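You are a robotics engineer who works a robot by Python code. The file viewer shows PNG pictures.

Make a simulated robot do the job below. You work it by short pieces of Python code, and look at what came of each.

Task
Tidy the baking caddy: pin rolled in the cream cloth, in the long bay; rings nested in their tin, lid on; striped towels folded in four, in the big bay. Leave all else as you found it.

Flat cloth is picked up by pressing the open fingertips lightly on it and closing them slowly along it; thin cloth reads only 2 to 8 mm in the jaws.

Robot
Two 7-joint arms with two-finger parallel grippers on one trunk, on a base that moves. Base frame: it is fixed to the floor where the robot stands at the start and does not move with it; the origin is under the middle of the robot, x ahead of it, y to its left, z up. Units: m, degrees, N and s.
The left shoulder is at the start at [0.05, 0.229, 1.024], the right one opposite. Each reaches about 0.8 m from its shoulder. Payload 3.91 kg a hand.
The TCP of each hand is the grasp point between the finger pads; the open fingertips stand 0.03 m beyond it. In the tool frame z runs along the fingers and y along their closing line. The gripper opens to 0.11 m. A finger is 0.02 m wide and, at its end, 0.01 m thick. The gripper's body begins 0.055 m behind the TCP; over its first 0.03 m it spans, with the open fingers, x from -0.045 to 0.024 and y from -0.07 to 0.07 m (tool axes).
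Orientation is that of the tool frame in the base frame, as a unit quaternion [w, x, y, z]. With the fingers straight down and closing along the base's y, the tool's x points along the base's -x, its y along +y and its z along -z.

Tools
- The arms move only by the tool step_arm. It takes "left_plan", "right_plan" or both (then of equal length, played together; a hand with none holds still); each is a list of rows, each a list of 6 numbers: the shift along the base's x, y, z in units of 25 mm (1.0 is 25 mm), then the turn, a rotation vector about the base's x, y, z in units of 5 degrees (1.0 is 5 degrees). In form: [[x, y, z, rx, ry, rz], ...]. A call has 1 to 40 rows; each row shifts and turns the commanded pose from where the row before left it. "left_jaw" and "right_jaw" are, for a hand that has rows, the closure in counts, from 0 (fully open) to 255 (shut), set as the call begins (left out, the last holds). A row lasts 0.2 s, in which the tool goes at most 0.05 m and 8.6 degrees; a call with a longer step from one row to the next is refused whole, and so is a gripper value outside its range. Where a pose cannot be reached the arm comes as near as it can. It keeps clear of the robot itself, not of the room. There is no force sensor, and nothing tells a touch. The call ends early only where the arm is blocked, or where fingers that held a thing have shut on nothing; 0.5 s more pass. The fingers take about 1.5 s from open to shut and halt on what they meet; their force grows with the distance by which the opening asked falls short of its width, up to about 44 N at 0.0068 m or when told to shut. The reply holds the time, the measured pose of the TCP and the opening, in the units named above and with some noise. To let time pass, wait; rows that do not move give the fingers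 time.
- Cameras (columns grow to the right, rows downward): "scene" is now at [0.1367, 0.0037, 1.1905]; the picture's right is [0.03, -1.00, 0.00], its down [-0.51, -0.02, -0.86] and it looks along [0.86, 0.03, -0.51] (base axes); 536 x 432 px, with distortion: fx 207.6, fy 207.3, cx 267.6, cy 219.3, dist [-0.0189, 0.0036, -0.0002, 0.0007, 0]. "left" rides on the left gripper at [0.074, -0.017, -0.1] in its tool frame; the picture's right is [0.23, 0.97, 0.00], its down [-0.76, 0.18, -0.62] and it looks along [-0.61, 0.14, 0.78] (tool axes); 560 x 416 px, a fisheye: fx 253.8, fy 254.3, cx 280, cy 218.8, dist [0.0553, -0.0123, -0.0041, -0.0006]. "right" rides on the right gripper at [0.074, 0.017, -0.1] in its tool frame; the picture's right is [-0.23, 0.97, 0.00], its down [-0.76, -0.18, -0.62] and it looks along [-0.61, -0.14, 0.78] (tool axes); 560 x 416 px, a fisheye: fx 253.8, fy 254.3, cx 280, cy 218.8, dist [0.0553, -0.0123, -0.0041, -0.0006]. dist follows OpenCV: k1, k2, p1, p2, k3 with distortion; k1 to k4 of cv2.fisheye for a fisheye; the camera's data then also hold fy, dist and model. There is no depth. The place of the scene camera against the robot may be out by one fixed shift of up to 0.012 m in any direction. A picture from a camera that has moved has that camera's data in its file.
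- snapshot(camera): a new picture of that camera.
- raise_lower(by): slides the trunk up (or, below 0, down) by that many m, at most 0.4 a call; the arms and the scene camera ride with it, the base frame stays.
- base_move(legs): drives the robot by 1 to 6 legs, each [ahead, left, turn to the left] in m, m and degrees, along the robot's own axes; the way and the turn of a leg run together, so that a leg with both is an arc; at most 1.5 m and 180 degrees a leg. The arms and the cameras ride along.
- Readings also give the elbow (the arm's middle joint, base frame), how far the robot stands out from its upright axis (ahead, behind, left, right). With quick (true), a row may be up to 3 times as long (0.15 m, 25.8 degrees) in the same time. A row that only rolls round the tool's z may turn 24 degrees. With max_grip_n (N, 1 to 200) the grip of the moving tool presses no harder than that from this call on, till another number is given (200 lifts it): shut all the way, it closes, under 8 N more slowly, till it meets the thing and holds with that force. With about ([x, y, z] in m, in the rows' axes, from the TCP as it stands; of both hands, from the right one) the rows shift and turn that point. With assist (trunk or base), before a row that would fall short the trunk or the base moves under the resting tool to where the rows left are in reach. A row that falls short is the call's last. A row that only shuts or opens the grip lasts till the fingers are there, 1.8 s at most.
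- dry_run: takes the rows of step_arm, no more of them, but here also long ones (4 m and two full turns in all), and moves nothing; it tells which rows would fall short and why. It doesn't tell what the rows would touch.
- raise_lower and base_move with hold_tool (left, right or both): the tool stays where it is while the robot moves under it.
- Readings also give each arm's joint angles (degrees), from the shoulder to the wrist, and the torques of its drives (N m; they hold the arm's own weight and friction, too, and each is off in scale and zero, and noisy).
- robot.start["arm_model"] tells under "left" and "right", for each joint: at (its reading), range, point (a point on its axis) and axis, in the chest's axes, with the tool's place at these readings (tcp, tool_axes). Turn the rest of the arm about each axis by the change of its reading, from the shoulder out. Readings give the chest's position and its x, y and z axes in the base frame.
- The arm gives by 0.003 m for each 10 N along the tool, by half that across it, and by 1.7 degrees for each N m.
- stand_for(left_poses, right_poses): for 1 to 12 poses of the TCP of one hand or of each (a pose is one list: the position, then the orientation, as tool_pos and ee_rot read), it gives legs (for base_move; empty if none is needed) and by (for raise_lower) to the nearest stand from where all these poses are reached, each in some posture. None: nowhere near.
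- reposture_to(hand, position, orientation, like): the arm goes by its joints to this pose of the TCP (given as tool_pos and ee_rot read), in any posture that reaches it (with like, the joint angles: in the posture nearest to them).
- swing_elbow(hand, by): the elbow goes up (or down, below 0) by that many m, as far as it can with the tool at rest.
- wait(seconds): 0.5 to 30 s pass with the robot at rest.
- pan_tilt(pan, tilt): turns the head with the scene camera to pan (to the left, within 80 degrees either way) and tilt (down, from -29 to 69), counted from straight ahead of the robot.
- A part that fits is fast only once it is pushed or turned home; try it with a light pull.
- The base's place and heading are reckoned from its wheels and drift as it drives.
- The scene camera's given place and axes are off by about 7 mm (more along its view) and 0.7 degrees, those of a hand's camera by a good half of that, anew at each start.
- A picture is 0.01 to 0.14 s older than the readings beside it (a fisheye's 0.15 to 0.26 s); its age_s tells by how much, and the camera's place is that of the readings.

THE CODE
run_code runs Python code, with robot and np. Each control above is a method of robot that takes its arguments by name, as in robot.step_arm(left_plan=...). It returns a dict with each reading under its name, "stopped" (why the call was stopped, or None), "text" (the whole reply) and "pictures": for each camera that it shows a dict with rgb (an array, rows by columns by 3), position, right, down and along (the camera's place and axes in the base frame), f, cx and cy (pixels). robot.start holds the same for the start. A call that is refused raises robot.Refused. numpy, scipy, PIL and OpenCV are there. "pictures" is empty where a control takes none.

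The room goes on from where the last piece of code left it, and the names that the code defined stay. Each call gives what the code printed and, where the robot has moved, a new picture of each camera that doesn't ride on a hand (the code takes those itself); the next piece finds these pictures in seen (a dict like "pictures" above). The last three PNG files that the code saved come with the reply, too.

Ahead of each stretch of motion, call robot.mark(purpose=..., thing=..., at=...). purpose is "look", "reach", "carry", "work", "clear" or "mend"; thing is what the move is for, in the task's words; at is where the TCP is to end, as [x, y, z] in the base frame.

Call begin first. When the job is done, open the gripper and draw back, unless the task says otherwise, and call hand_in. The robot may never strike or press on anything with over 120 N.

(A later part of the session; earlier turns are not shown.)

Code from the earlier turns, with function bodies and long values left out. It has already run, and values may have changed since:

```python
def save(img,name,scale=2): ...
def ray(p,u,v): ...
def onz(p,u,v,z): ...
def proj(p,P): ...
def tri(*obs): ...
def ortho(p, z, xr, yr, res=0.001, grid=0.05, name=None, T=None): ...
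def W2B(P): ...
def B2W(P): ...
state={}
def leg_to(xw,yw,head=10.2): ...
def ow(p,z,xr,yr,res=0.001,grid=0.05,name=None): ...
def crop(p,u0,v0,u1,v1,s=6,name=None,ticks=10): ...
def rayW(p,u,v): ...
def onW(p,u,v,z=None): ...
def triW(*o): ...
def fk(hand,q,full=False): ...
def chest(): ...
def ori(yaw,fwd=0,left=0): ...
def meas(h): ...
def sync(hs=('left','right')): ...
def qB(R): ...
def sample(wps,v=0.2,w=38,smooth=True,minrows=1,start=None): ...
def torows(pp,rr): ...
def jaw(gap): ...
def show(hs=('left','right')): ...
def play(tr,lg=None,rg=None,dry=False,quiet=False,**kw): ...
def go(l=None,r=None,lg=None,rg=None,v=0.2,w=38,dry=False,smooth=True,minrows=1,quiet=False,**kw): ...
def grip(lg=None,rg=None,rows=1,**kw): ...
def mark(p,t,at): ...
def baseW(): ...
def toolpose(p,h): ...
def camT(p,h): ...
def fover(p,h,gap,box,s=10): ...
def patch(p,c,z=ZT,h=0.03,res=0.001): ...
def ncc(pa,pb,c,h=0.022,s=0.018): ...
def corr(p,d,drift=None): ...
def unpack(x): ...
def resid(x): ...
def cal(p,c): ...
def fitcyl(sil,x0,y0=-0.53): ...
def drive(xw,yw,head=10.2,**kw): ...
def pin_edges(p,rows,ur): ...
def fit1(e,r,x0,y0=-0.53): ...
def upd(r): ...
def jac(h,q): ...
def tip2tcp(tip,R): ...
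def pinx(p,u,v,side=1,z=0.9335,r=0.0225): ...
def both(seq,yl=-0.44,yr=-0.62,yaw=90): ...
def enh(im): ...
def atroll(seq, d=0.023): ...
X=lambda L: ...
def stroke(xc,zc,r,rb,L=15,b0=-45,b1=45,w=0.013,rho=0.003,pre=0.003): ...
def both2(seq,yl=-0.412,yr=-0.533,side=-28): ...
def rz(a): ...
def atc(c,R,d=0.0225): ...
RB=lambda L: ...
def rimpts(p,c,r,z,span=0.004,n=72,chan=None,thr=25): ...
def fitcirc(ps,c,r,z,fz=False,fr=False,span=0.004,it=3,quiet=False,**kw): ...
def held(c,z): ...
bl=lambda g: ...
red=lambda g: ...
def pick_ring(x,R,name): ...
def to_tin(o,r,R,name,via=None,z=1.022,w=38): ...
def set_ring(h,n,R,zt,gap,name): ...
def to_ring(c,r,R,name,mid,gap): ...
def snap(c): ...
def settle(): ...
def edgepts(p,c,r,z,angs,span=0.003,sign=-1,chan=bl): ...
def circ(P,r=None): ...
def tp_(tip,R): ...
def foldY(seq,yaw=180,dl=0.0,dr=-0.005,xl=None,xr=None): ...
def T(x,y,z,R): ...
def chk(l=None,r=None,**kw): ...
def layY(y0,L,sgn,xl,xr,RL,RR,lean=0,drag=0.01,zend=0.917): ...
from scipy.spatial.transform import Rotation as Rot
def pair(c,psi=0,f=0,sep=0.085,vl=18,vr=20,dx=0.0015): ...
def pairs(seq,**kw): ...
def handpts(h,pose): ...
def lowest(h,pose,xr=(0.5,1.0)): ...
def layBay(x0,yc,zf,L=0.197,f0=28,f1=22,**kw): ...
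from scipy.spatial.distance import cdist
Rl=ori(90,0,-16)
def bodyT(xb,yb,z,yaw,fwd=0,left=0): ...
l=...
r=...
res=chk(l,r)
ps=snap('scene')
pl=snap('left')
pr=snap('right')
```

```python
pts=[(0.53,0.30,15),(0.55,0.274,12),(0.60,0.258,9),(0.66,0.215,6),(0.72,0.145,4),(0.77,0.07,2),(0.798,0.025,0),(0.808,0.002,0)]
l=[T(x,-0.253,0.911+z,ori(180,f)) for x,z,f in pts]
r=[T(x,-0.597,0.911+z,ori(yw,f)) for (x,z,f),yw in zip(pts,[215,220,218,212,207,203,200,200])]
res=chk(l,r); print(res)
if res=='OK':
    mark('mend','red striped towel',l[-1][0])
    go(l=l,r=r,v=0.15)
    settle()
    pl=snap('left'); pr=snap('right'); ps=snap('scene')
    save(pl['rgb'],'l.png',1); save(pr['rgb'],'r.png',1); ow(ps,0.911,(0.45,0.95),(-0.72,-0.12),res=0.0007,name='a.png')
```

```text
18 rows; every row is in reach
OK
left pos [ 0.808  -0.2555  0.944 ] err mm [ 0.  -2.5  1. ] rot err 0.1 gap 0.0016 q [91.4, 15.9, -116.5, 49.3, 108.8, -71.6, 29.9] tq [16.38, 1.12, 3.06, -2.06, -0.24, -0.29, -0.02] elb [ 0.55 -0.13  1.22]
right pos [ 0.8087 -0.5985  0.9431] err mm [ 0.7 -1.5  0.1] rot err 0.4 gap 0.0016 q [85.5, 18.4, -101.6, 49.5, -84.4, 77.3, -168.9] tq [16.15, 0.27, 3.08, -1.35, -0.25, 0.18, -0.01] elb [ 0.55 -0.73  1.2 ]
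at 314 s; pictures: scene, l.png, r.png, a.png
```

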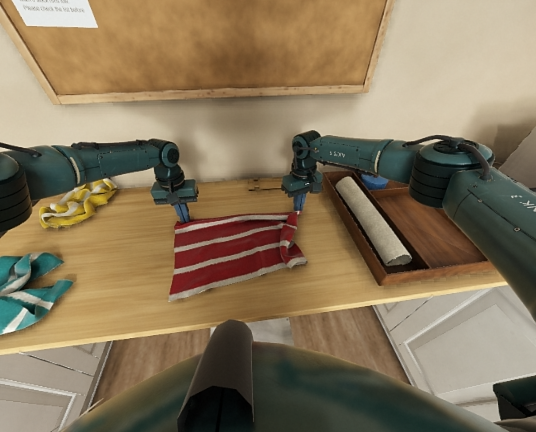

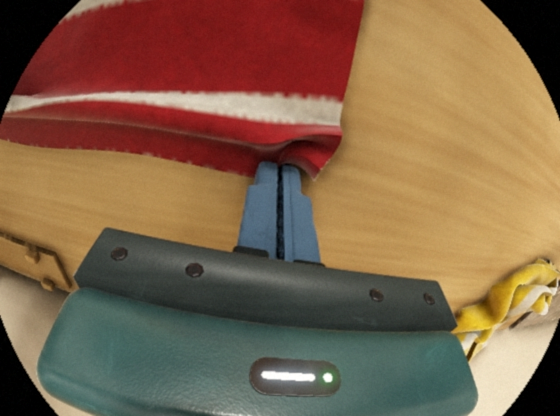

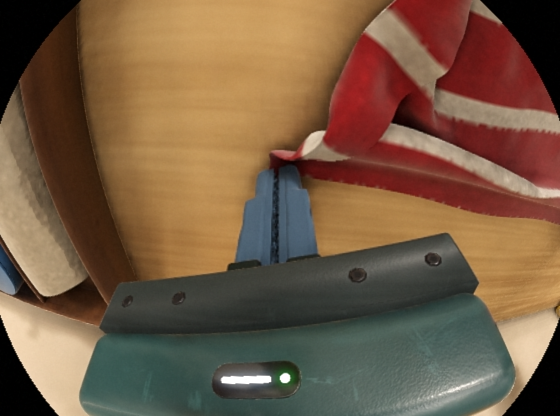

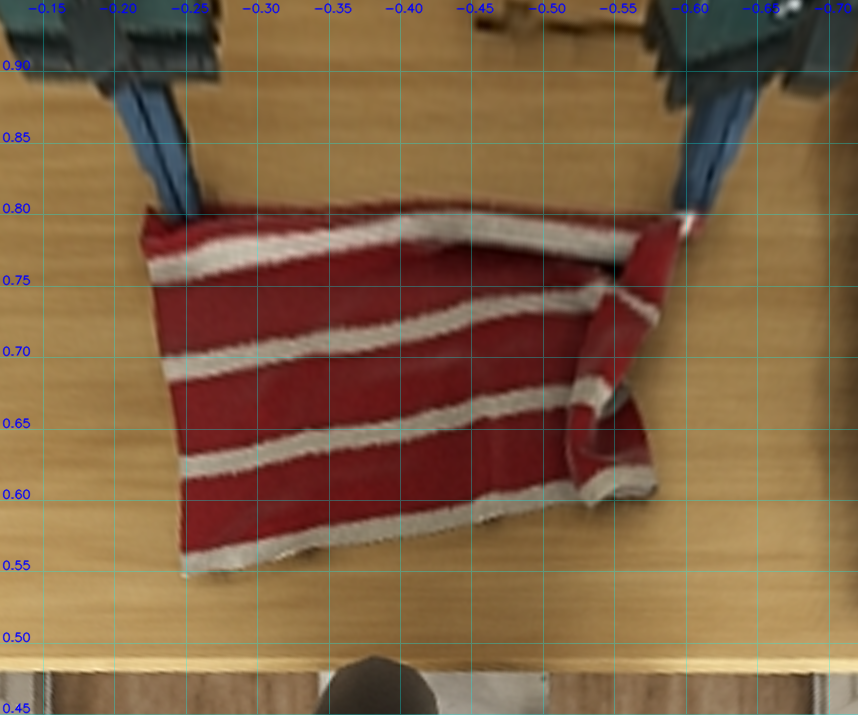

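```python
l=[T(0.83,-0.252,0.928,ori(180,7)),T(0.865,-0.252,0.922,ori(180,12)),T(0.885,-0.252,0.9145,ori(180,15))]
r=[T(0.83,-0.598,0.928,ori(198,7)),T(0.865,-0.598,0.922,ori(194,12)),T(0.888,-0.598,0.9145,ori(190,15))]
res=chk(l,r); print(res)
if res=='OK':
    go(l=l,r=r,v=0.08)
    settle()
    pl=snap('left'); pr=snap('right'); ps=snap('scene')
    save(pl['rgb'],'l.png',1); save(pr['rgb'],'r.png',1); ow(ps,0.911,(0.45,0.95),(-0.72,-0.12),res=0.0007,name='a.png')
```

```text
5 rows; every row is in reach
OK
left pos [ 0.8773 -0.2541  0.9449] err mm [ 0.  -2.1  1.4] rot err 0.3 gap 0.0016 q [88.7, 10.4, -116.7, 36.6, 104.6, -59.9, 25.8] tq [17.52, 0.98, 2.11, -2.42, -0.37, -0.03, 0.11] elb [ 0.56 -0.16  1.21]
right pos [ 0.8804 -0.5992  0.9445] err mm [ 0.2 -1.2  1. ] rot err 0.2 gap 0.0016 q [83.9, 11.9, -100.9, 35.5, -90.0, 64.4, -164.3] tq [15.64, 0.57, 1.84, -1.63, -0.45, -0.13, 0.03] elb [ 0.55 -0.7   1.19]
at 316 s; pictures: scene, l.png, r.png, a.png
```

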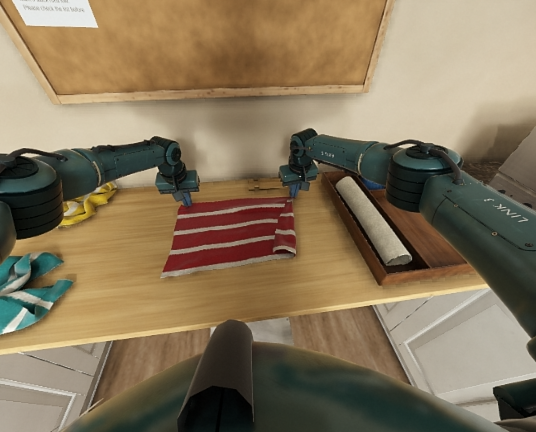

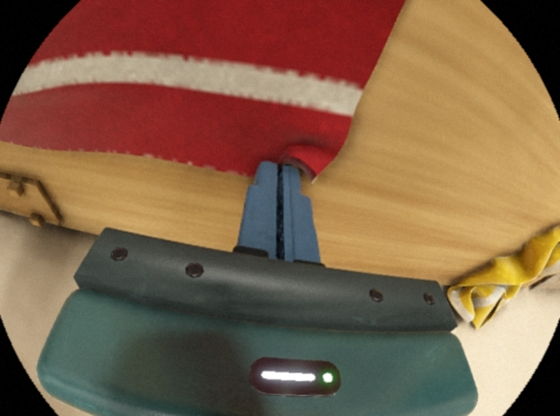

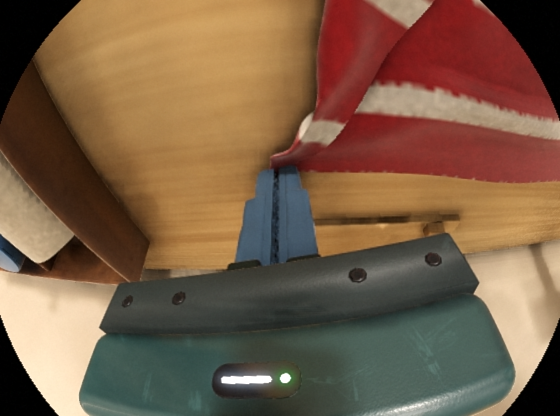

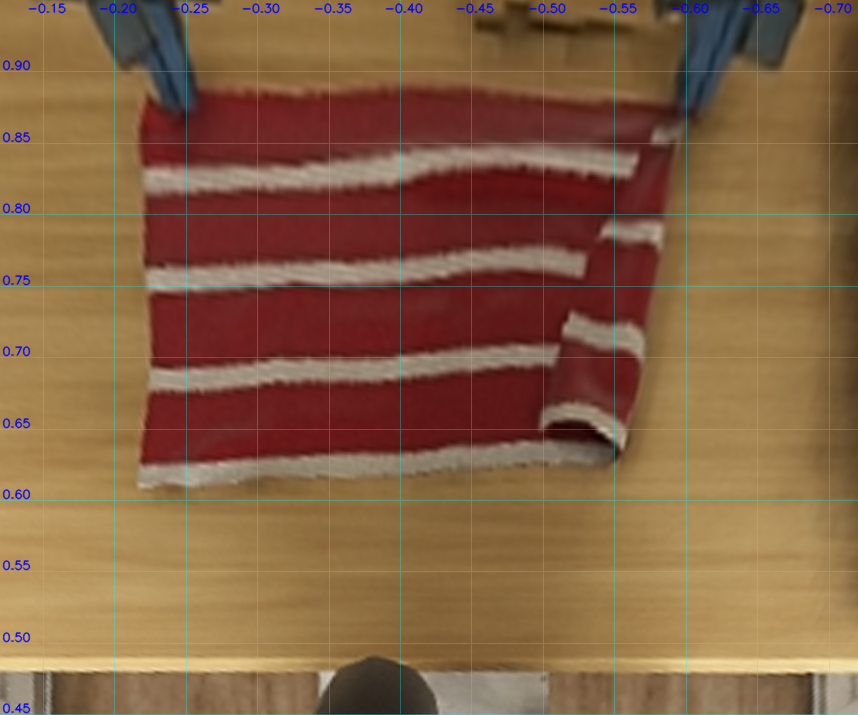

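```python
RL=ori(180,0)
for f in (20,24,28):
    RR=ori(180,f)
    l=[T(0.87,-0.255,0.955,ori(180,14)),T(0.72,-0.36,0.97,ori(180,5)),T(0.632,-0.419,0.925,RL),T(0.632,-0.419,0.909,RL)]
    r=[T(0.88,-0.595,0.955,ori(188,17)),T(0.87,-0.49,0.96,ori(182,f)),T(0.882,-0.419,0.929,RR),T(0.882,-0.419,0.912,RR)]
    print(f,chk(l,r)[:150])
```

```text
11 rows; right hand would fall short: row 11 (row 11: the arm is stretched; short by 0.006 m and 0.0 degrees; the last pose is in reach with the trunk moved by -0.05 m; with assist the robot looks for a place from which the rows are in reach)
20 right hand would fall short: row 11 (row 11: the arm is stretched; short by 0.006 m and 0.0 degrees; the last pose is in reach with the trunk moved by
11 rows; every row is in reach
24 OK
11 rows; every row is in reach
28 OK
at 316 s; pictures: scene
```

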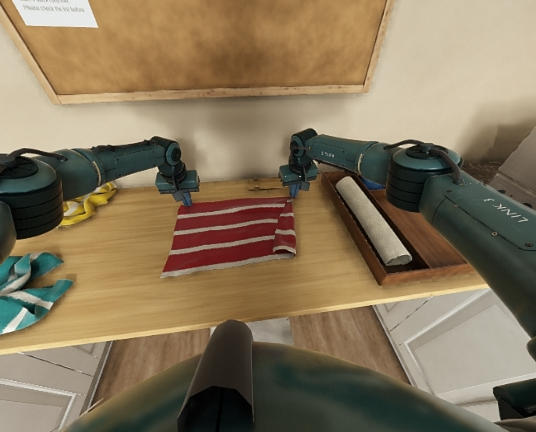

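```python
RR=ori(180,24)
mark('mend','red striped towel',T(0.632,-0.419,0.925,RL)[0])
grip(lg=0.036,rg=0.036)
l=[T(0.875,-0.255,0.95,ori(180,14)),T(0.72,-0.35,0.97,ori(180,5)),T(0.632,-0.419,0.928,RL)]
r=[T(0.883,-0.597,0.955,ori(188,17)),T(0.875,-0.50,0.965,ori(182,23)),T(0.882,-0.419,0.931,RR)]
go(l=l,r=r,v=0.16)
settle()
pl=snap('left'); pr=snap('right'); ps=snap('scene')
ow(pl,0.911,(0.55,0.75),(-0.65,-0.18),res=0.0005,grid=0.02,name='a.png'); ow(pr,0.911,(0.75,0.95),(-0.65,-0.18),res=0.0005,grid=0.02,name='b.png'); ow(ps,0.911,(0.55,0.95),(-0.65,-0.18),res=0.0005,name='c.png')
```

```text
left pos [ 0.8775 -0.2538  0.9439] err mm [ 0.3 -1.8  0.4] rot err 0.3 gap 0.0356 q [88.6, 10.4, -116.7, 36.5, 104.5, -59.8, 25.8] tq [19.19, 0.09, 2.84, -1.62, -0.07, 0.16, 0.01] elb [ 0.56 -0.16  1.21]
right pos [ 0.8805 -0.6016  0.9451] err mm [ 0.2 -3.6  1.6] rot err 0.2 gap 0.0354 q [84.0, 12.3, -100.9, 36.0, -90.2, 64.2, -164.1] tq [15.34, -1.23, 2.18, -0.18, 0.19, -0.09, 0.11] elb [ 0.55 -0.7   1.19]
left pos [ 0.6318 -0.4207  0.9584] err mm [-0.2 -1.7  0.4] rot err 0.3 gap 0.0356 q [103.0, 8.9, -120.0, 92.5, 103.1, -62.4, 76.9] tq [14.58, 0.8, 5.53, -1.4, 0.13, -0.08, -0.03] elb [ 0.55 -0.17  1.28]
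right pos [ 0.8695 -0.4198  0.9581] err mm [-0.3 -0.8 -0.3] rot err 0.3 gap 0.0356 q [84.0, -8.6, -103.4, 30.0, -98.8, 60.6, -135.6] tq [17.66, -0.4, 2.23, -0.65, -0.18, -0.38, 0.01] elb [ 0.55 -0.59  1.19]
at 321 s; pictures: scene, a.png, b.png, c.png
```

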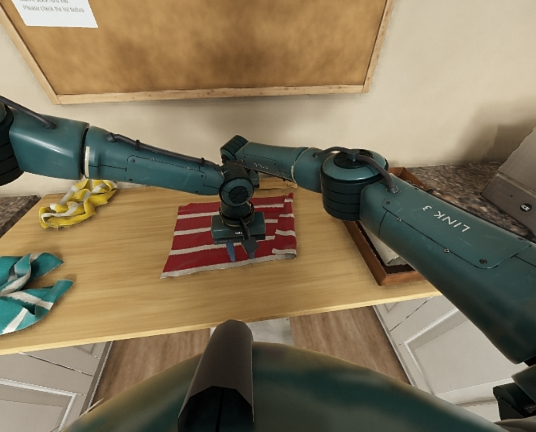

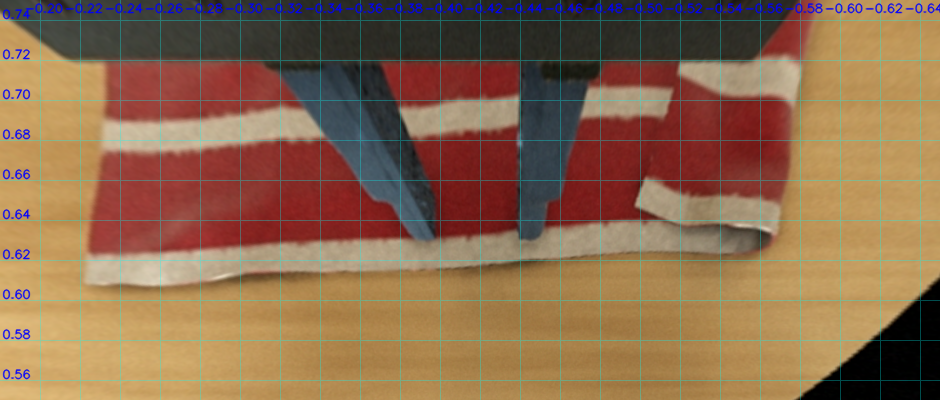

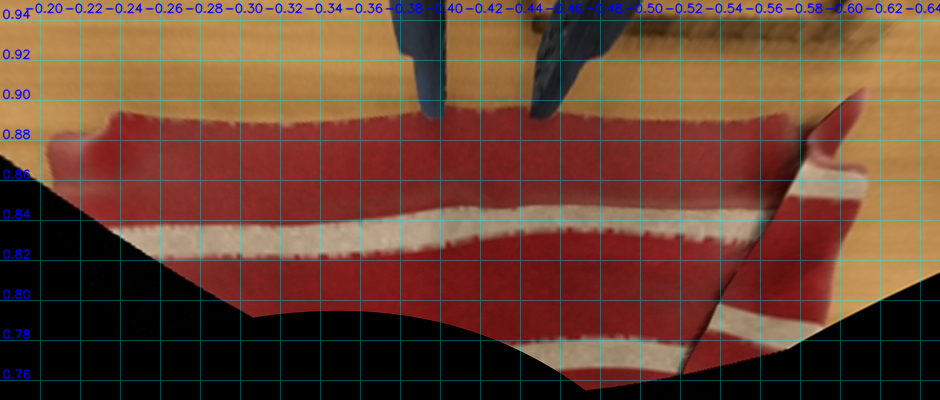

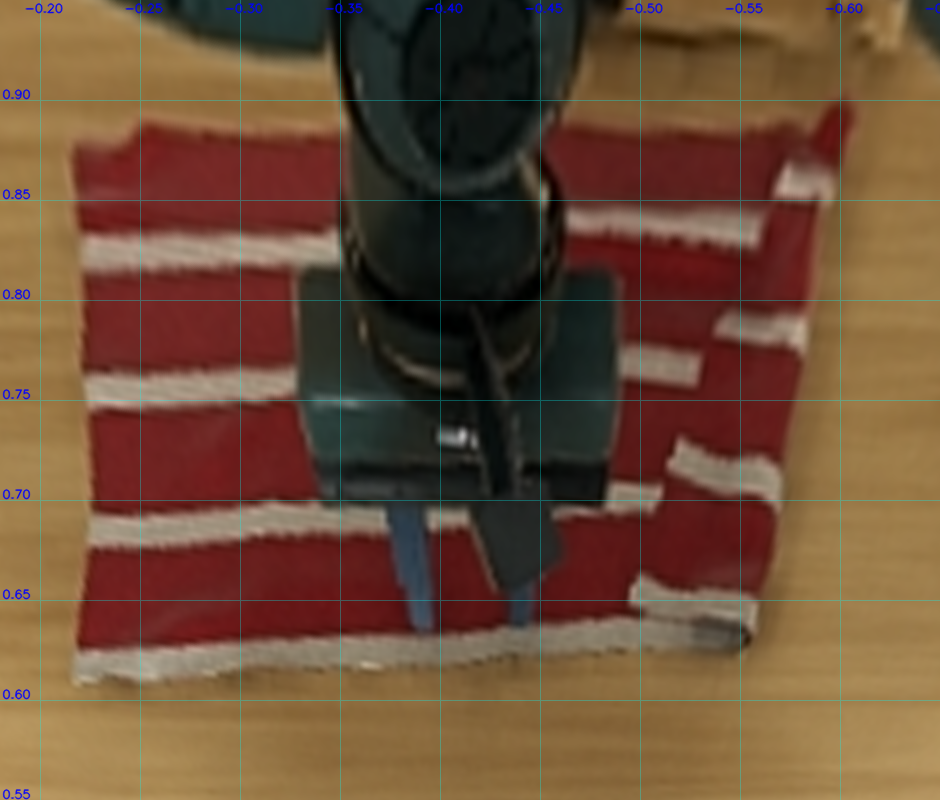

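```python
RR=ori(180,26)
l=[T(0.629,-0.4255,0.9088,RL)]; r=[T(0.887,-0.416,0.9133,RR)]
res=chk(l,r); print(res)
if res=='OK':
    go(l=l,r=r,v=0.05)
    grip(lg=0,rg=0,max_grip_n=7.5)
    l=[T(0.625,-0.425,0.96,RL),T(0.585,-0.425,1.13,ori(180,0))]; r=[T(0.884,-0.418,0.96,RR),T(0.845,-0.423,1.13,ori(180,20))]
    res=chk(l,r); print(res)
    if res=='OK' and min(state['left_finger_gap'],state['right_finger_gap'])>0.0008:
        mark('work','red striped towel',l[-1][0])
        go(l=l,r=r,lg=0,rg=0,max_grip_n=25,v=0.15)
        settle()
        pl=snap('left'); pr=snap('right'); ps=snap('scene')
        save(pl['rgb'],'l.png',2); save(pr['rgb'],'r.png',2); crop(ps,140,120,340,320,4,'c.png')
```

```text
3 rows; every row is in reach
OK
left pos [ 0.6297 -0.4273  0.942 ] err mm [ 0.7 -1.8  3.2] rot err 0.4 gap 0.0354 q [100.8, 7.5, -120.6, 91.1, 101.5, -61.2, 77.8] tq [12.05, -0.23, 4.11, -0.27, 0.12, 0.23, 0.01] elb [ 0.55 -0.17  1.27]
right pos [ 0.8739 -0.4175  0.9432] err mm [ 0.  -1.5  2.9] rot err 0.3 gap 0.0356 q [82.0, -10.1, -104.6, 27.5, -100.6, 57.1, -134.7] tq [14.65, -1.47, 1.47, -0.64, 0.0, -0.26, 0.02] elb [ 0.55 -0.58  1.18]
left pos [ 0.6291 -0.4284  0.942 ] err mm [ 0.1 -2.9  3.2] rot err 0.4 gap 0.0028 q [101.5, 7.3, -121.4, 91.5, 102.0, -60.1, 77.9] tq [11.8, 0.41, 3.14, 0.1, 0.29, -0.41, 0.0] elb [ 0.55 -0.17  1.28]
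right pos [ 0.8742 -0.4173  0.9434] err mm [ 0.4 -1.3  3.1] rot err 0.4 gap 0.0054 q [82.1, -9.9, -104.5, 27.8, -100.5, 56.9, -134.9] tq [14.49, -1.04, 1.04, -0.83, -0.1, -0.07, 0.05] elb [ 0.55 -0.58  1.18]
8 rows; every row is in reach
OK
left pos [ 0.5852 -0.426   1.1609] err mm [ 0.2 -1.   0.9] rot err 0.5 gap 0.0024 q [123.7, 14.0, -104.8, 98.6, 121.9, -81.1, 77.4] tq [12.28, 0.6, 4.92, -2.26, 0.08, -0.03, 0.09] elb [ 0.51 -0.14  1.39]
right pos [ 0.8347 -0.4243  1.1589] err mm [-0.1 -1.3  0.7] rot err 0.3 gap 0.0022 q [104.6, -1.8, -95.7, 43.7, -89.6, 82.2, -133.9] tq [16.31, 0.29, 3.23, -1.49, -0.27, -0.51, 0.06] elb [ 0.55 -0.62  1.3 ]
at 329 s; pictures: scene, l.png, r.png, c.png
```

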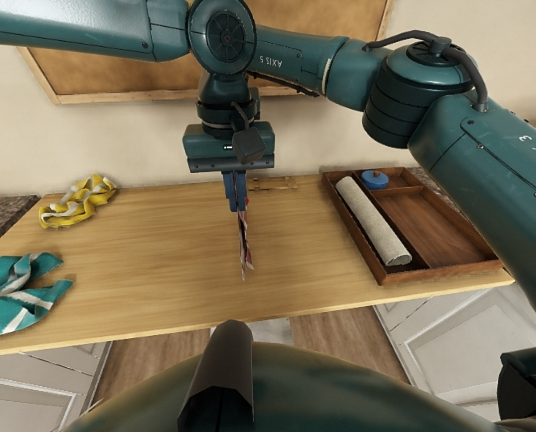

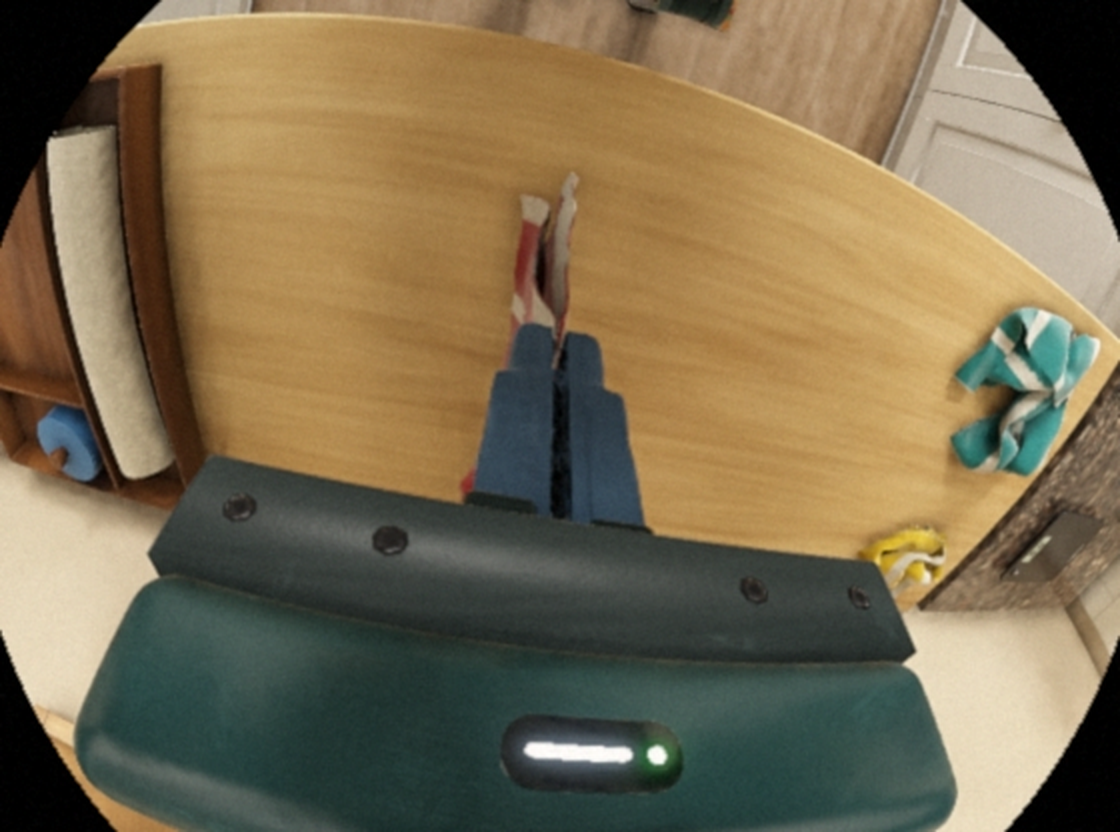

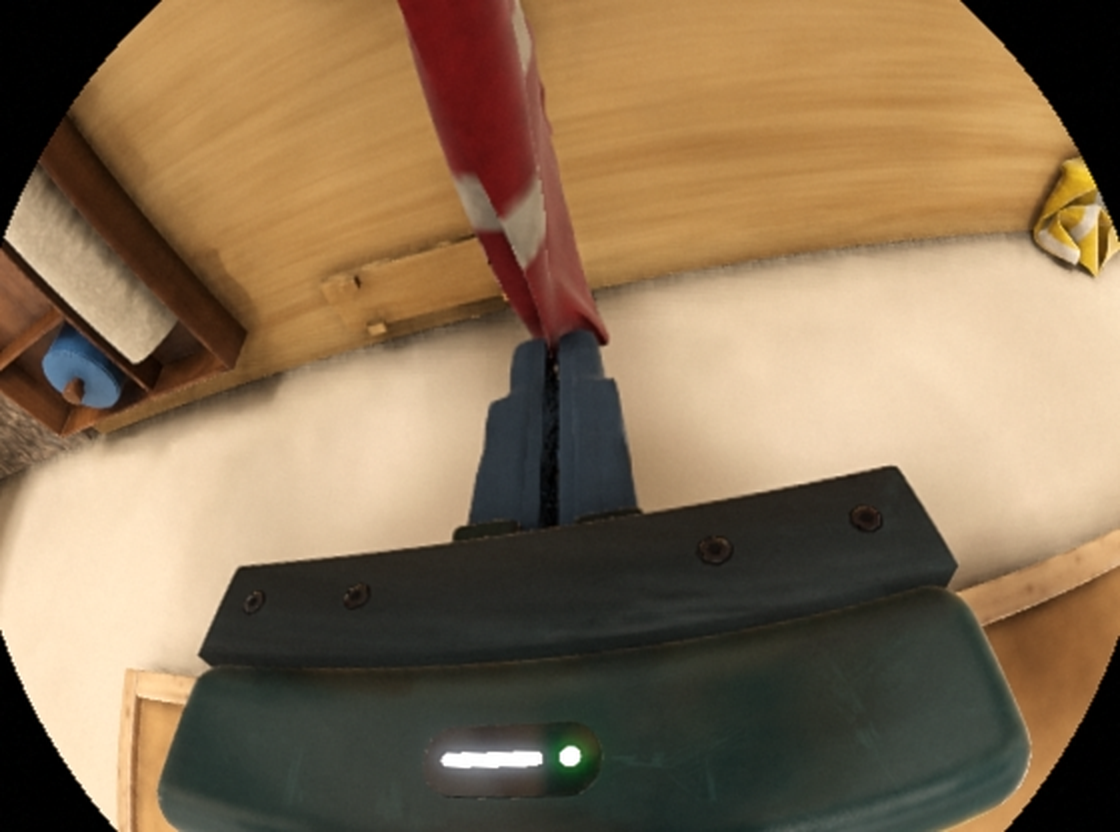

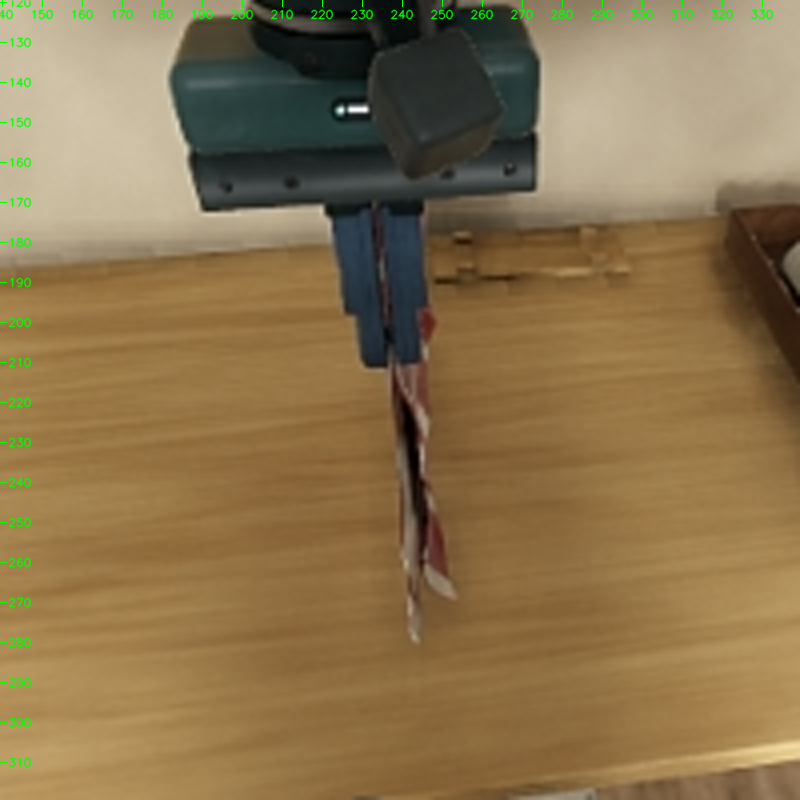

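```python
print(triW((pl,286,86.5),(ps,243.5,280))); print(triW((pl,260.5,97),(ps,253.5,269))); print(triW((pl,275,101),(ps,245.5,262)))
crop(pl,230,70,320,180,8,'a.png'); crop(ps,220,190,270,290,9,'b.png')
```

```text
(array([ 0.5605, -0.4182,  0.9396]), [0.0008, 0.0008])
(array([ 0.5776, -0.444 ,  0.9526]), [0.0023, 0.0023])
(array([ 0.5694, -0.4284,  0.9952]), [0.002, 0.002])
at 329 s; pictures: a.png, b.png
```

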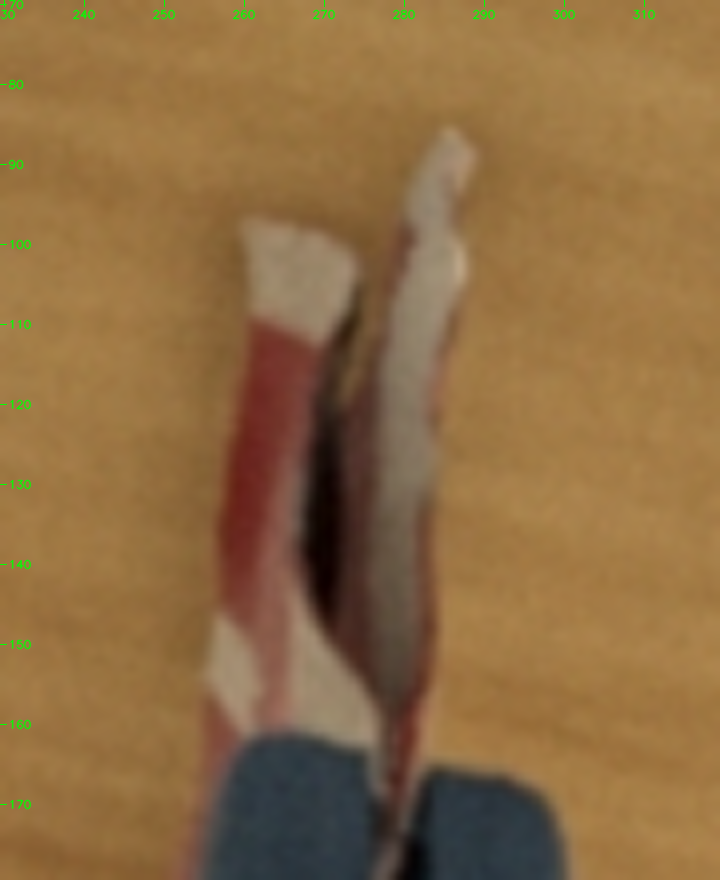

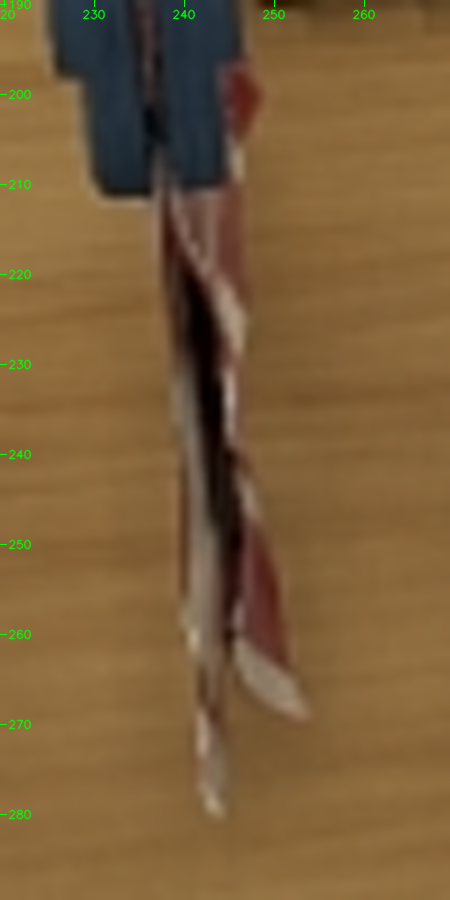

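```python
def pr2(c,psi,sep,fl=0,fr=0,tilt=0):
    # pair starts as left=near, right=far, yaw 180; psi turns it about z; tilt = forward lean (world) of both
    Q=Rot.from_euler('z',psi,degrees=True); F=Rot.from_euler('y',-tilt,degrees=True); c=np.array(c,float)
    return T(*(c+Q.apply([-sep/2,0,0])),F*Q*ori(180,fl)),T(*(c+Q.apply([sep/2,0,0])),F*Q*ori(180,fr))
seq=[pr2((0.66,-0.425,1.135),-30,0.261,0,14,3),pr2((0.58,-0.425,1.135),-62,0.261,0,8,6),pr2((0.52,-0.425,1.125),-90,0.262,0,3,8)]
lay=[(0.53,0.192,8),(0.565,0.178,6),(0.615,0.14,4),(0.685,0.08,2),(0.745,0.03,0),(0.772,0.013,0),(0.788,0.007,0)]
seq2=[pr2((x,-0.425,0.911+z),-90,0.263,0,0,t_) for x,z,t_ in lay]
l=[a_[0] for a_ in seq+seq2]; r=[a_[1] for a_ in seq+seq2]
res=chk(l,r); print(res)
if res=='OK':
    mark('work','red striped towel',l[-1][0])
    go(l=l[:3],r=r[:3],v=0.15,quiet=True)
    go(l=l[3:],r=r[3:],v=0.11)
    settle()
    pl=snap('left'); pr=snap('right'); ps=snap('scene')
    save(pl['rgb'],'l.png',1); save(pr['rgb'],'r.png',1); ow(ps,0.912,(0.48,0.88),(-0.65,-0.2),res=0.0005,name='a.png')
```

```text
23 rows; every row is in reach
OK
left pos [ 0.7865 -0.2986  0.9494] err mm [-1.5 -5.1  1.4] rot err 0.6 gap 0.0024 q [89.0, 16.7, -106.5, 57.5, 98.7, -75.0, -50.6] tq [16.93, 2.6, 2.56, -2.2, -1.13, -0.83, -0.05] elb [ 0.55 -0.13  1.21]
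right pos [ 0.7868 -0.5543  0.9506] err mm [-1.2  2.2  2.6] rot err 0.8 gap 0.002 q [88.0, 17.4, -103.9, 57.7, -83.1, 76.3, -50.1] tq [15.02, 2.7, 1.93, -1.88, -1.18, 0.59, 0.02] elb [ 0.55 -0.73  1.21]
at 336 s; pictures: scene, l.png, r.png, a.png
```

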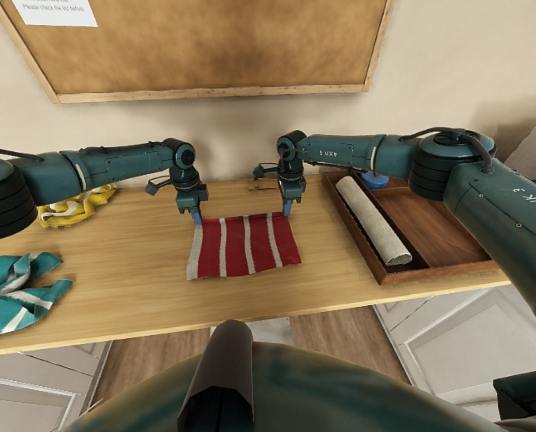

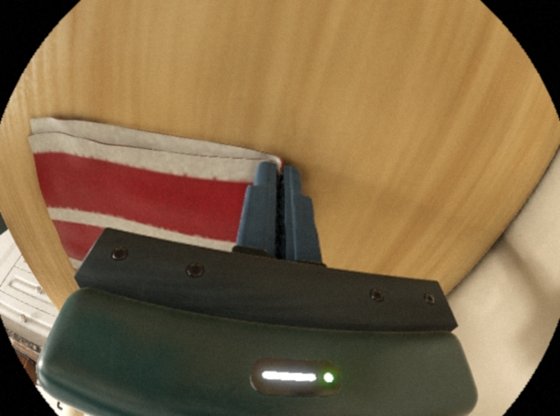

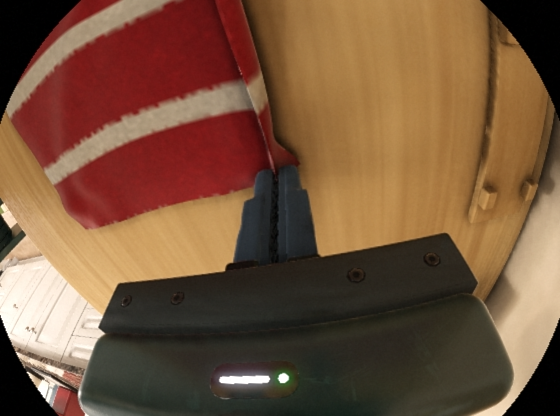

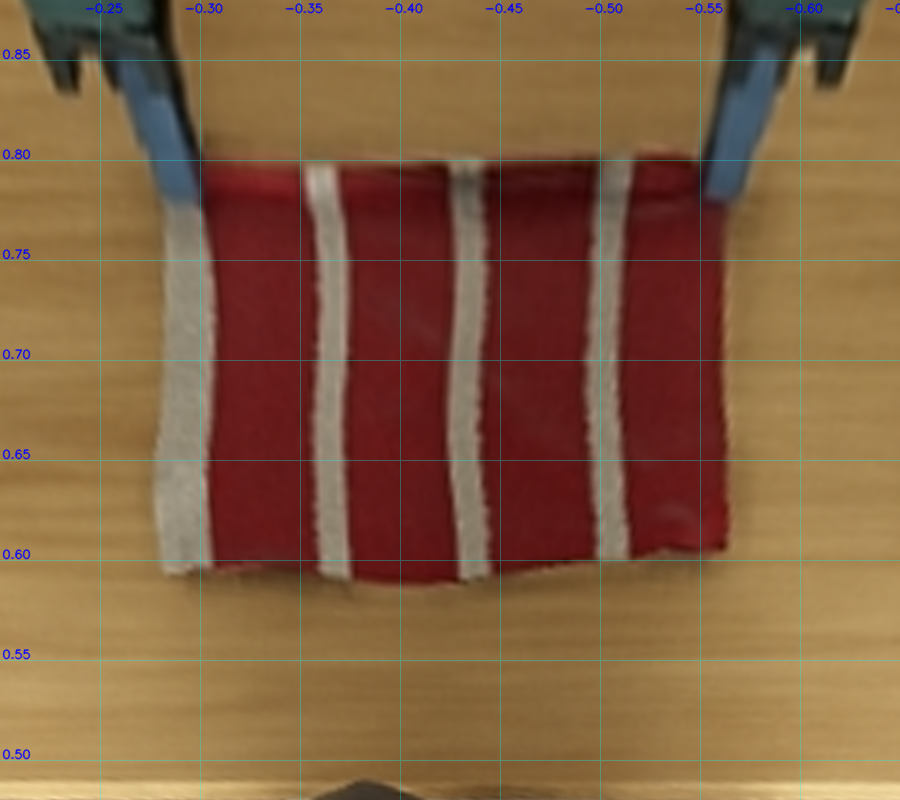

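```python
mark('clear','red striped towel',T(0.81,-0.297,0.92,ori(90))[0])
grip(lg=0.016,rg=0.016)
go(l=[T(0.812,-0.298,0.920,ori(90))],r=[T(0.812,-0.555,0.920,ori(90))],v=0.06,quiet=True)
RL=ori(180,0); RR=ori(180,8)
l=[T(0.805,-0.298,0.96,ori(95)),T(0.68,-0.34,0.985,ori(140)),T(0.615,-0.424,0.945,RL)]
r=[T(0.812,-0.555,0.96,ori(95,3)),T(0.815,-0.50,0.985,ori(140,7)),T(0.79,-0.424,0.945,RR)]
for a_,b_ in zip(l,r): print(cdist(handpts('left',a_),handpts('right',b_)).min())
res=chk(l,r); print(res)
if res=='OK':
    mark('reach','red striped towel',l[-1][0])
    go(l=l,r=r,lg=0.06,rg=0.05,v=0.16)
    settle()
    pl=snap('left'); pr=snap('right'); ps=snap('scene')
    ow(pl,0.912,(0.55,0.72),(-0.60,-0.25),res=0.0004,grid=0.02,name='a.png'); ow(pr,0.914,(0.68,0.86),(-0.60,-0.25),res=0.0004,grid=0.02,name='b.png'); save(pl['rgb'],'l.png',2)
```

```text
left pos [ 0.788  -0.2946  0.9481] err mm [-0.  -1.1  0.1] rot err 0.2 gap 0.0156 q [89.0, 16.8, -106.7, 57.4, 98.5, -75.1, -50.4] tq [17.64, -0.8, 4.43, -0.49, -0.01, -0.15, 0.09] elb [ 0.55 -0.13  1.21]
right pos [ 0.7879 -0.5581  0.9478] err mm [-0.1 -1.6 -0.2] rot err 0.5 gap 0.016 q [87.8, 17.5, -104.1, 57.3, -83.4, 76.3, -50.4] tq [16.96, -0.94, 4.35, -0.84, -0.03, -0.1, 0.02] elb [ 0.55 -0.73  1.21]
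0.11718993435381717
0.05718088442011173
0.023453458585283523
15 rows; every row is in reach
OK
left pos [ 0.6144 -0.425   0.9754] err mm [-0.6 -1.   0.4] rot err 0.5 gap 0.06 q [97.9, 12.5, -110.0, 96.4, 96.0, -71.3, 81.2] tq [14.11, 0.33, 5.79, -0.36, 0.1, -0.11, 0.0] elb [ 0.55 -0.15  1.26]
right pos [ 0.7869 -0.4256  0.9751] err mm [ 1.  -1.6  0.4] rot err 0.2 gap 0.05 q [89.5, 1.2, -103.5, 52.7, -88.4, 74.1, -127.4] tq [16.12, -0.62, 4.27, -0.83, -0.03, -0.15, 0.06] elb [ 0.56 -0.64  1.22]
at 342 s; pictures: scene, a.png, b.png, l.png
```

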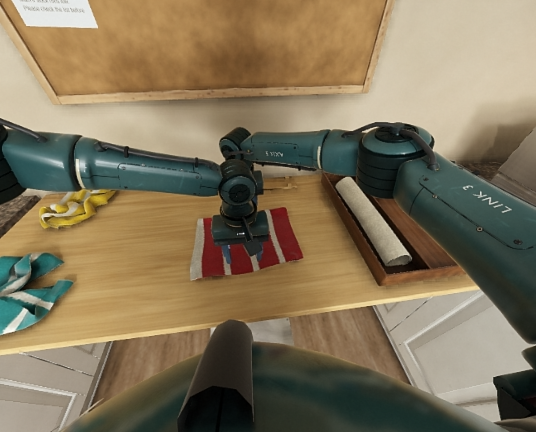

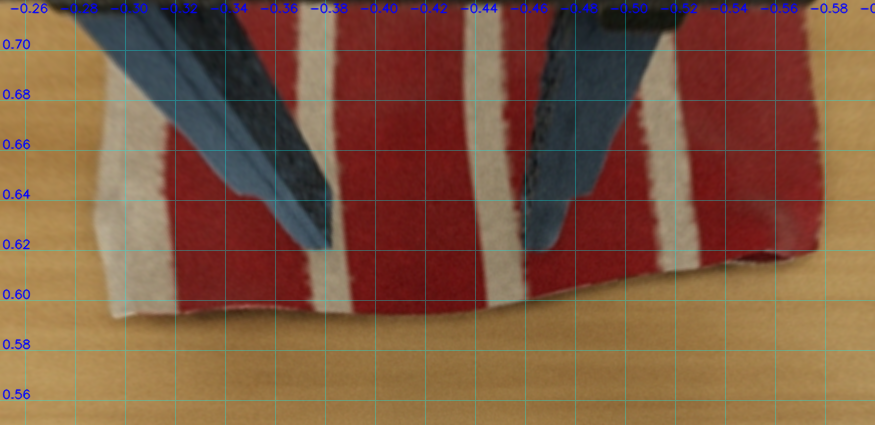

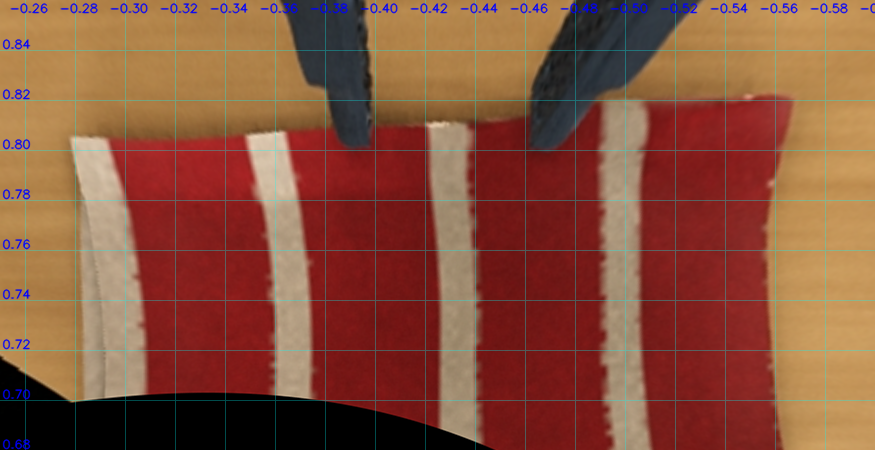

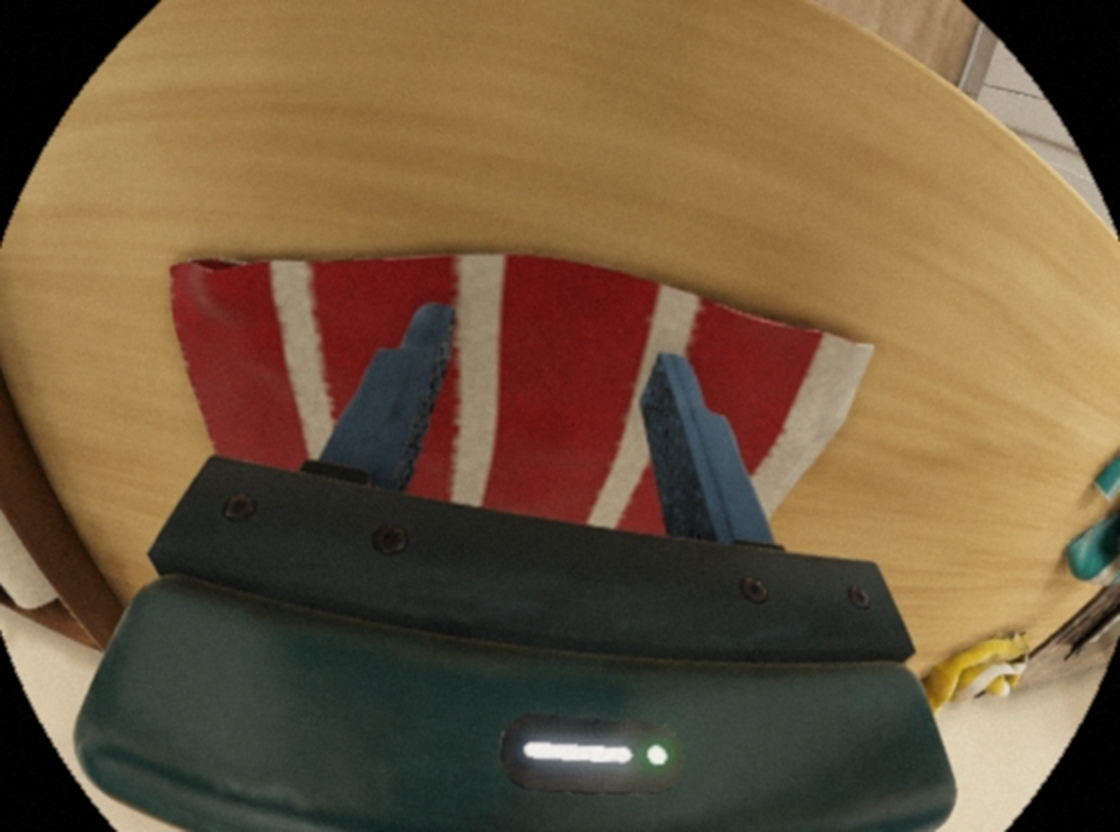

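```python
RR=ori(180,5)
l=[T(0.625,-0.440,0.925,RL),T(0.625,-0.440,0.9102,RL)]; r=[T(0.794,-0.425,0.93,RR),T(0.794,-0.425,0.911,RR)]
print(cdist(handpts('left',l[-1]),handpts('right',r[-1])).min())
res=chk(l,r); print(res)
if res=='OK':
    go(l=l,r=r,lg=0.06,rg=0.06,v=0.05)
    grip(lg=0,rg=0,max_grip_n=7.5)
    pl=snap('left'); pr=snap('right')
    save(pl['rgb'],'l.png',2); save(pr['rgb'],'r.png',2)
```

```text
0.020655021897897582
4 rows; every row is in reach
OK
left pos [ 0.6248 -0.4418  0.9434] err mm [-0.2 -1.8  3.2] rot err 0.3 gap 0.0598 q [93.5, 8.7, -111.1, 90.1, 93.8, -69.4, 79.7] tq [11.96, 0.03, 4.45, 0.49, 0.08, 0.1, -0.02] elb [ 0.56 -0.17  1.24]
right pos [ 0.7913 -0.4264  0.943 ] err mm [-0.1 -1.4  2.1] rot err 0.4 gap 0.06 q [85.3, -2.2, -103.6, 43.7, -87.5, 73.8, -132.8] tq [13.94, -1.51, 2.69, -1.03, -0.02, -0.28, -0.06] elb [ 0.56 -0.62  1.2 ]
left pos [ 0.6249 -0.441   0.9433] err mm [-0.1 -1.   3.1] rot err 0.4 gap 0.012 q [94.4, 8.3, -112.2, 90.3, 94.2, -68.7, 80.4] tq [11.15, -1.6, 3.93, 0.64, 0.45, 0.15, 0.05] elb [ 0.56 -0.17  1.24]
right pos [ 0.7914 -0.4256  0.9432] err mm [ 0.1 -0.6  2.3] rot err 0.3 gap 0.0104 q [85.2, -2.3, -103.4, 43.5, -87.2, 73.8, -133.4] tq [14.02, -0.11, 2.08, -1.19, -0.28, -0.23, 0.04] elb [ 0.56 -0.62  1.2 ]
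at 348 s; pictures: scene, l.png, r.png
```

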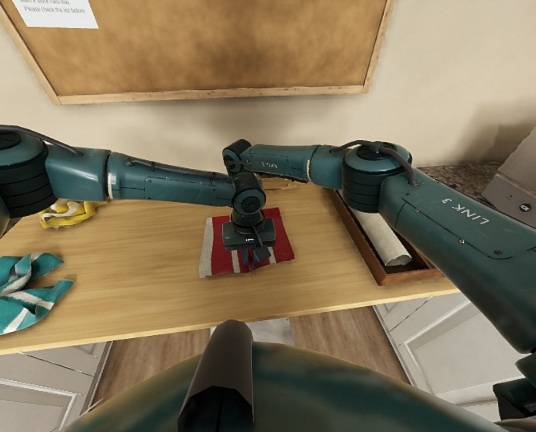

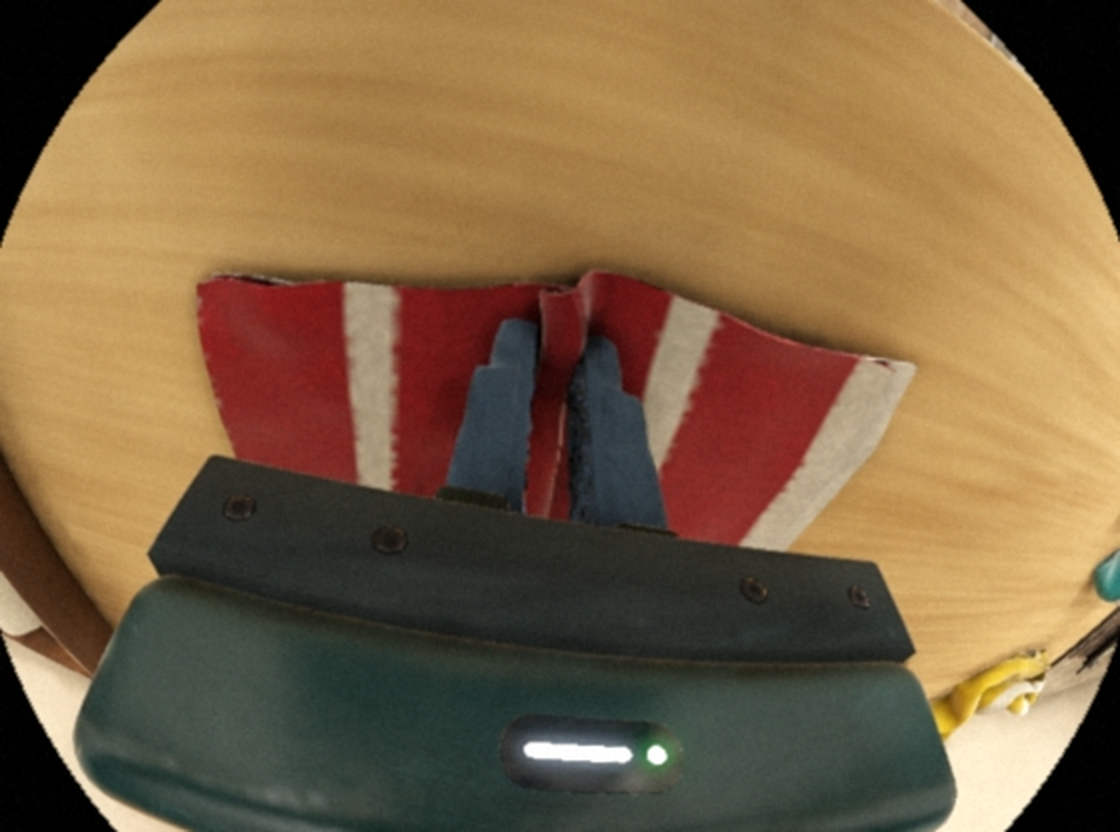

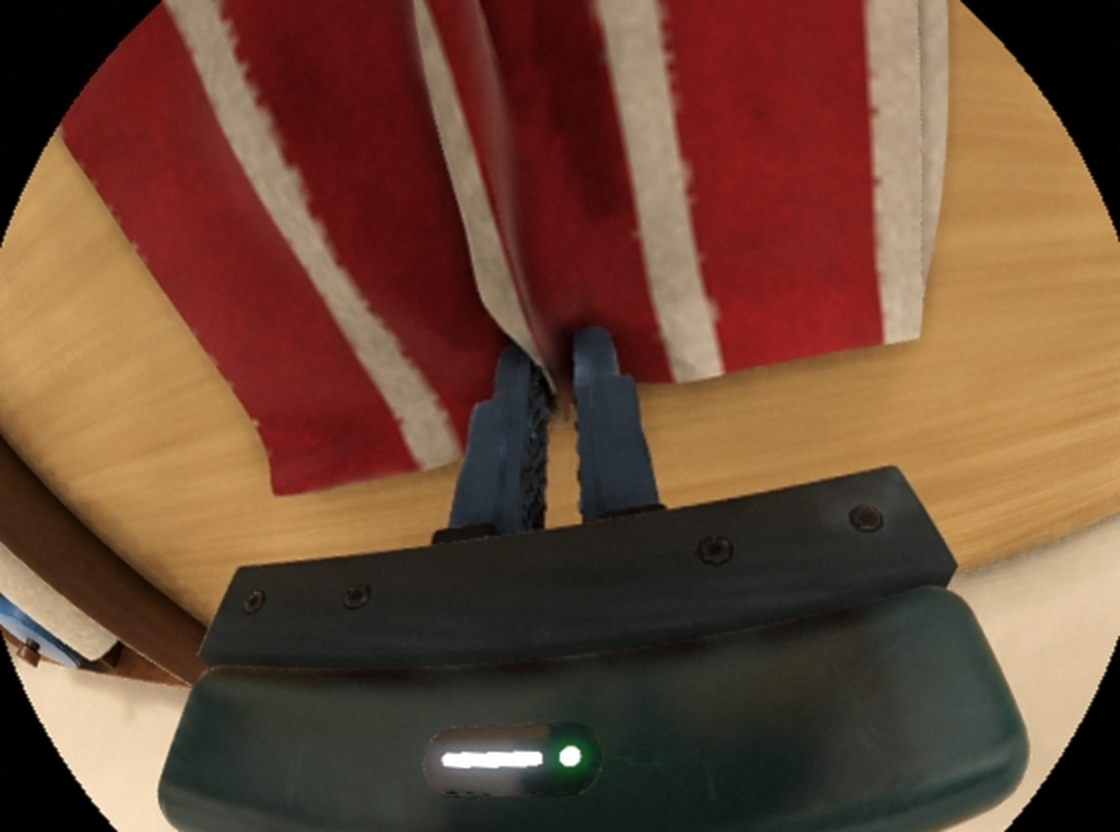

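```python
grip(lg=0,rg=0,max_grip_n=35)
mark('carry','red striped towel',T(0.625,-0.440,0.965,RL)[0])
go(l=[T(0.625,-0.440,0.965,RL)],r=[T(0.794,-0.425,0.966,RR)],v=0.08)
settle()
pl=snap('left'); pr=snap('right'); ps=snap('scene')
crop(pl,180,80,400,260,5,'a.png'); save(pr['rgb'],'r.png',2); crop(ps,190,200,310,300,8,'c.png')
```

```text
left pos [ 0.625  -0.441   0.9436] err mm [-0.  -1.   3.4] rot err 0.3 gap 0.0036 q [94.3, 8.4, -112.1, 90.2, 94.4, -68.8, 80.0] tq [12.16, -1.0, 3.75, 0.05, 0.27, 0.15, 0.01] elb [ 0.56 -0.17  1.24]
right pos [ 0.7915 -0.4259  0.9435] err mm [ 0.1 -0.9  2.6] rot err 0.3 gap 0.0038 q [85.2, -2.6, -103.3, 42.9, -87.1, 74.2, -133.9] tq [14.79, -1.04, 2.84, -1.13, -0.07, -0.51, 0.05] elb [ 0.56 -0.62  1.19]
left pos [ 0.6247 -0.4412  0.9956] err mm [-0.3 -1.2  0.6] rot err 0.3 gap 0.0036 q [98.9, 10.0, -107.7, 92.5, 98.3, -73.9, 79.7] tq [13.63, -0.34, 5.83, 0.14, 0.41, -0.06, 0.05] elb [ 0.55 -0.16  1.27]
right pos [ 0.7912 -0.4268  0.9962] err mm [-0.2 -1.8  0.3] rot err 0.3 gap 0.0032 q [90.5, -0.7, -101.3, 47.0, -85.4, 78.9, -132.1] tq [17.45, 0.17, 3.78, -1.57, -0.26, -0.42, 0.13] elb [ 0.56 -0.63  1.22]
at 352 s; pictures: scene, a.png, r.png, c.png
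```

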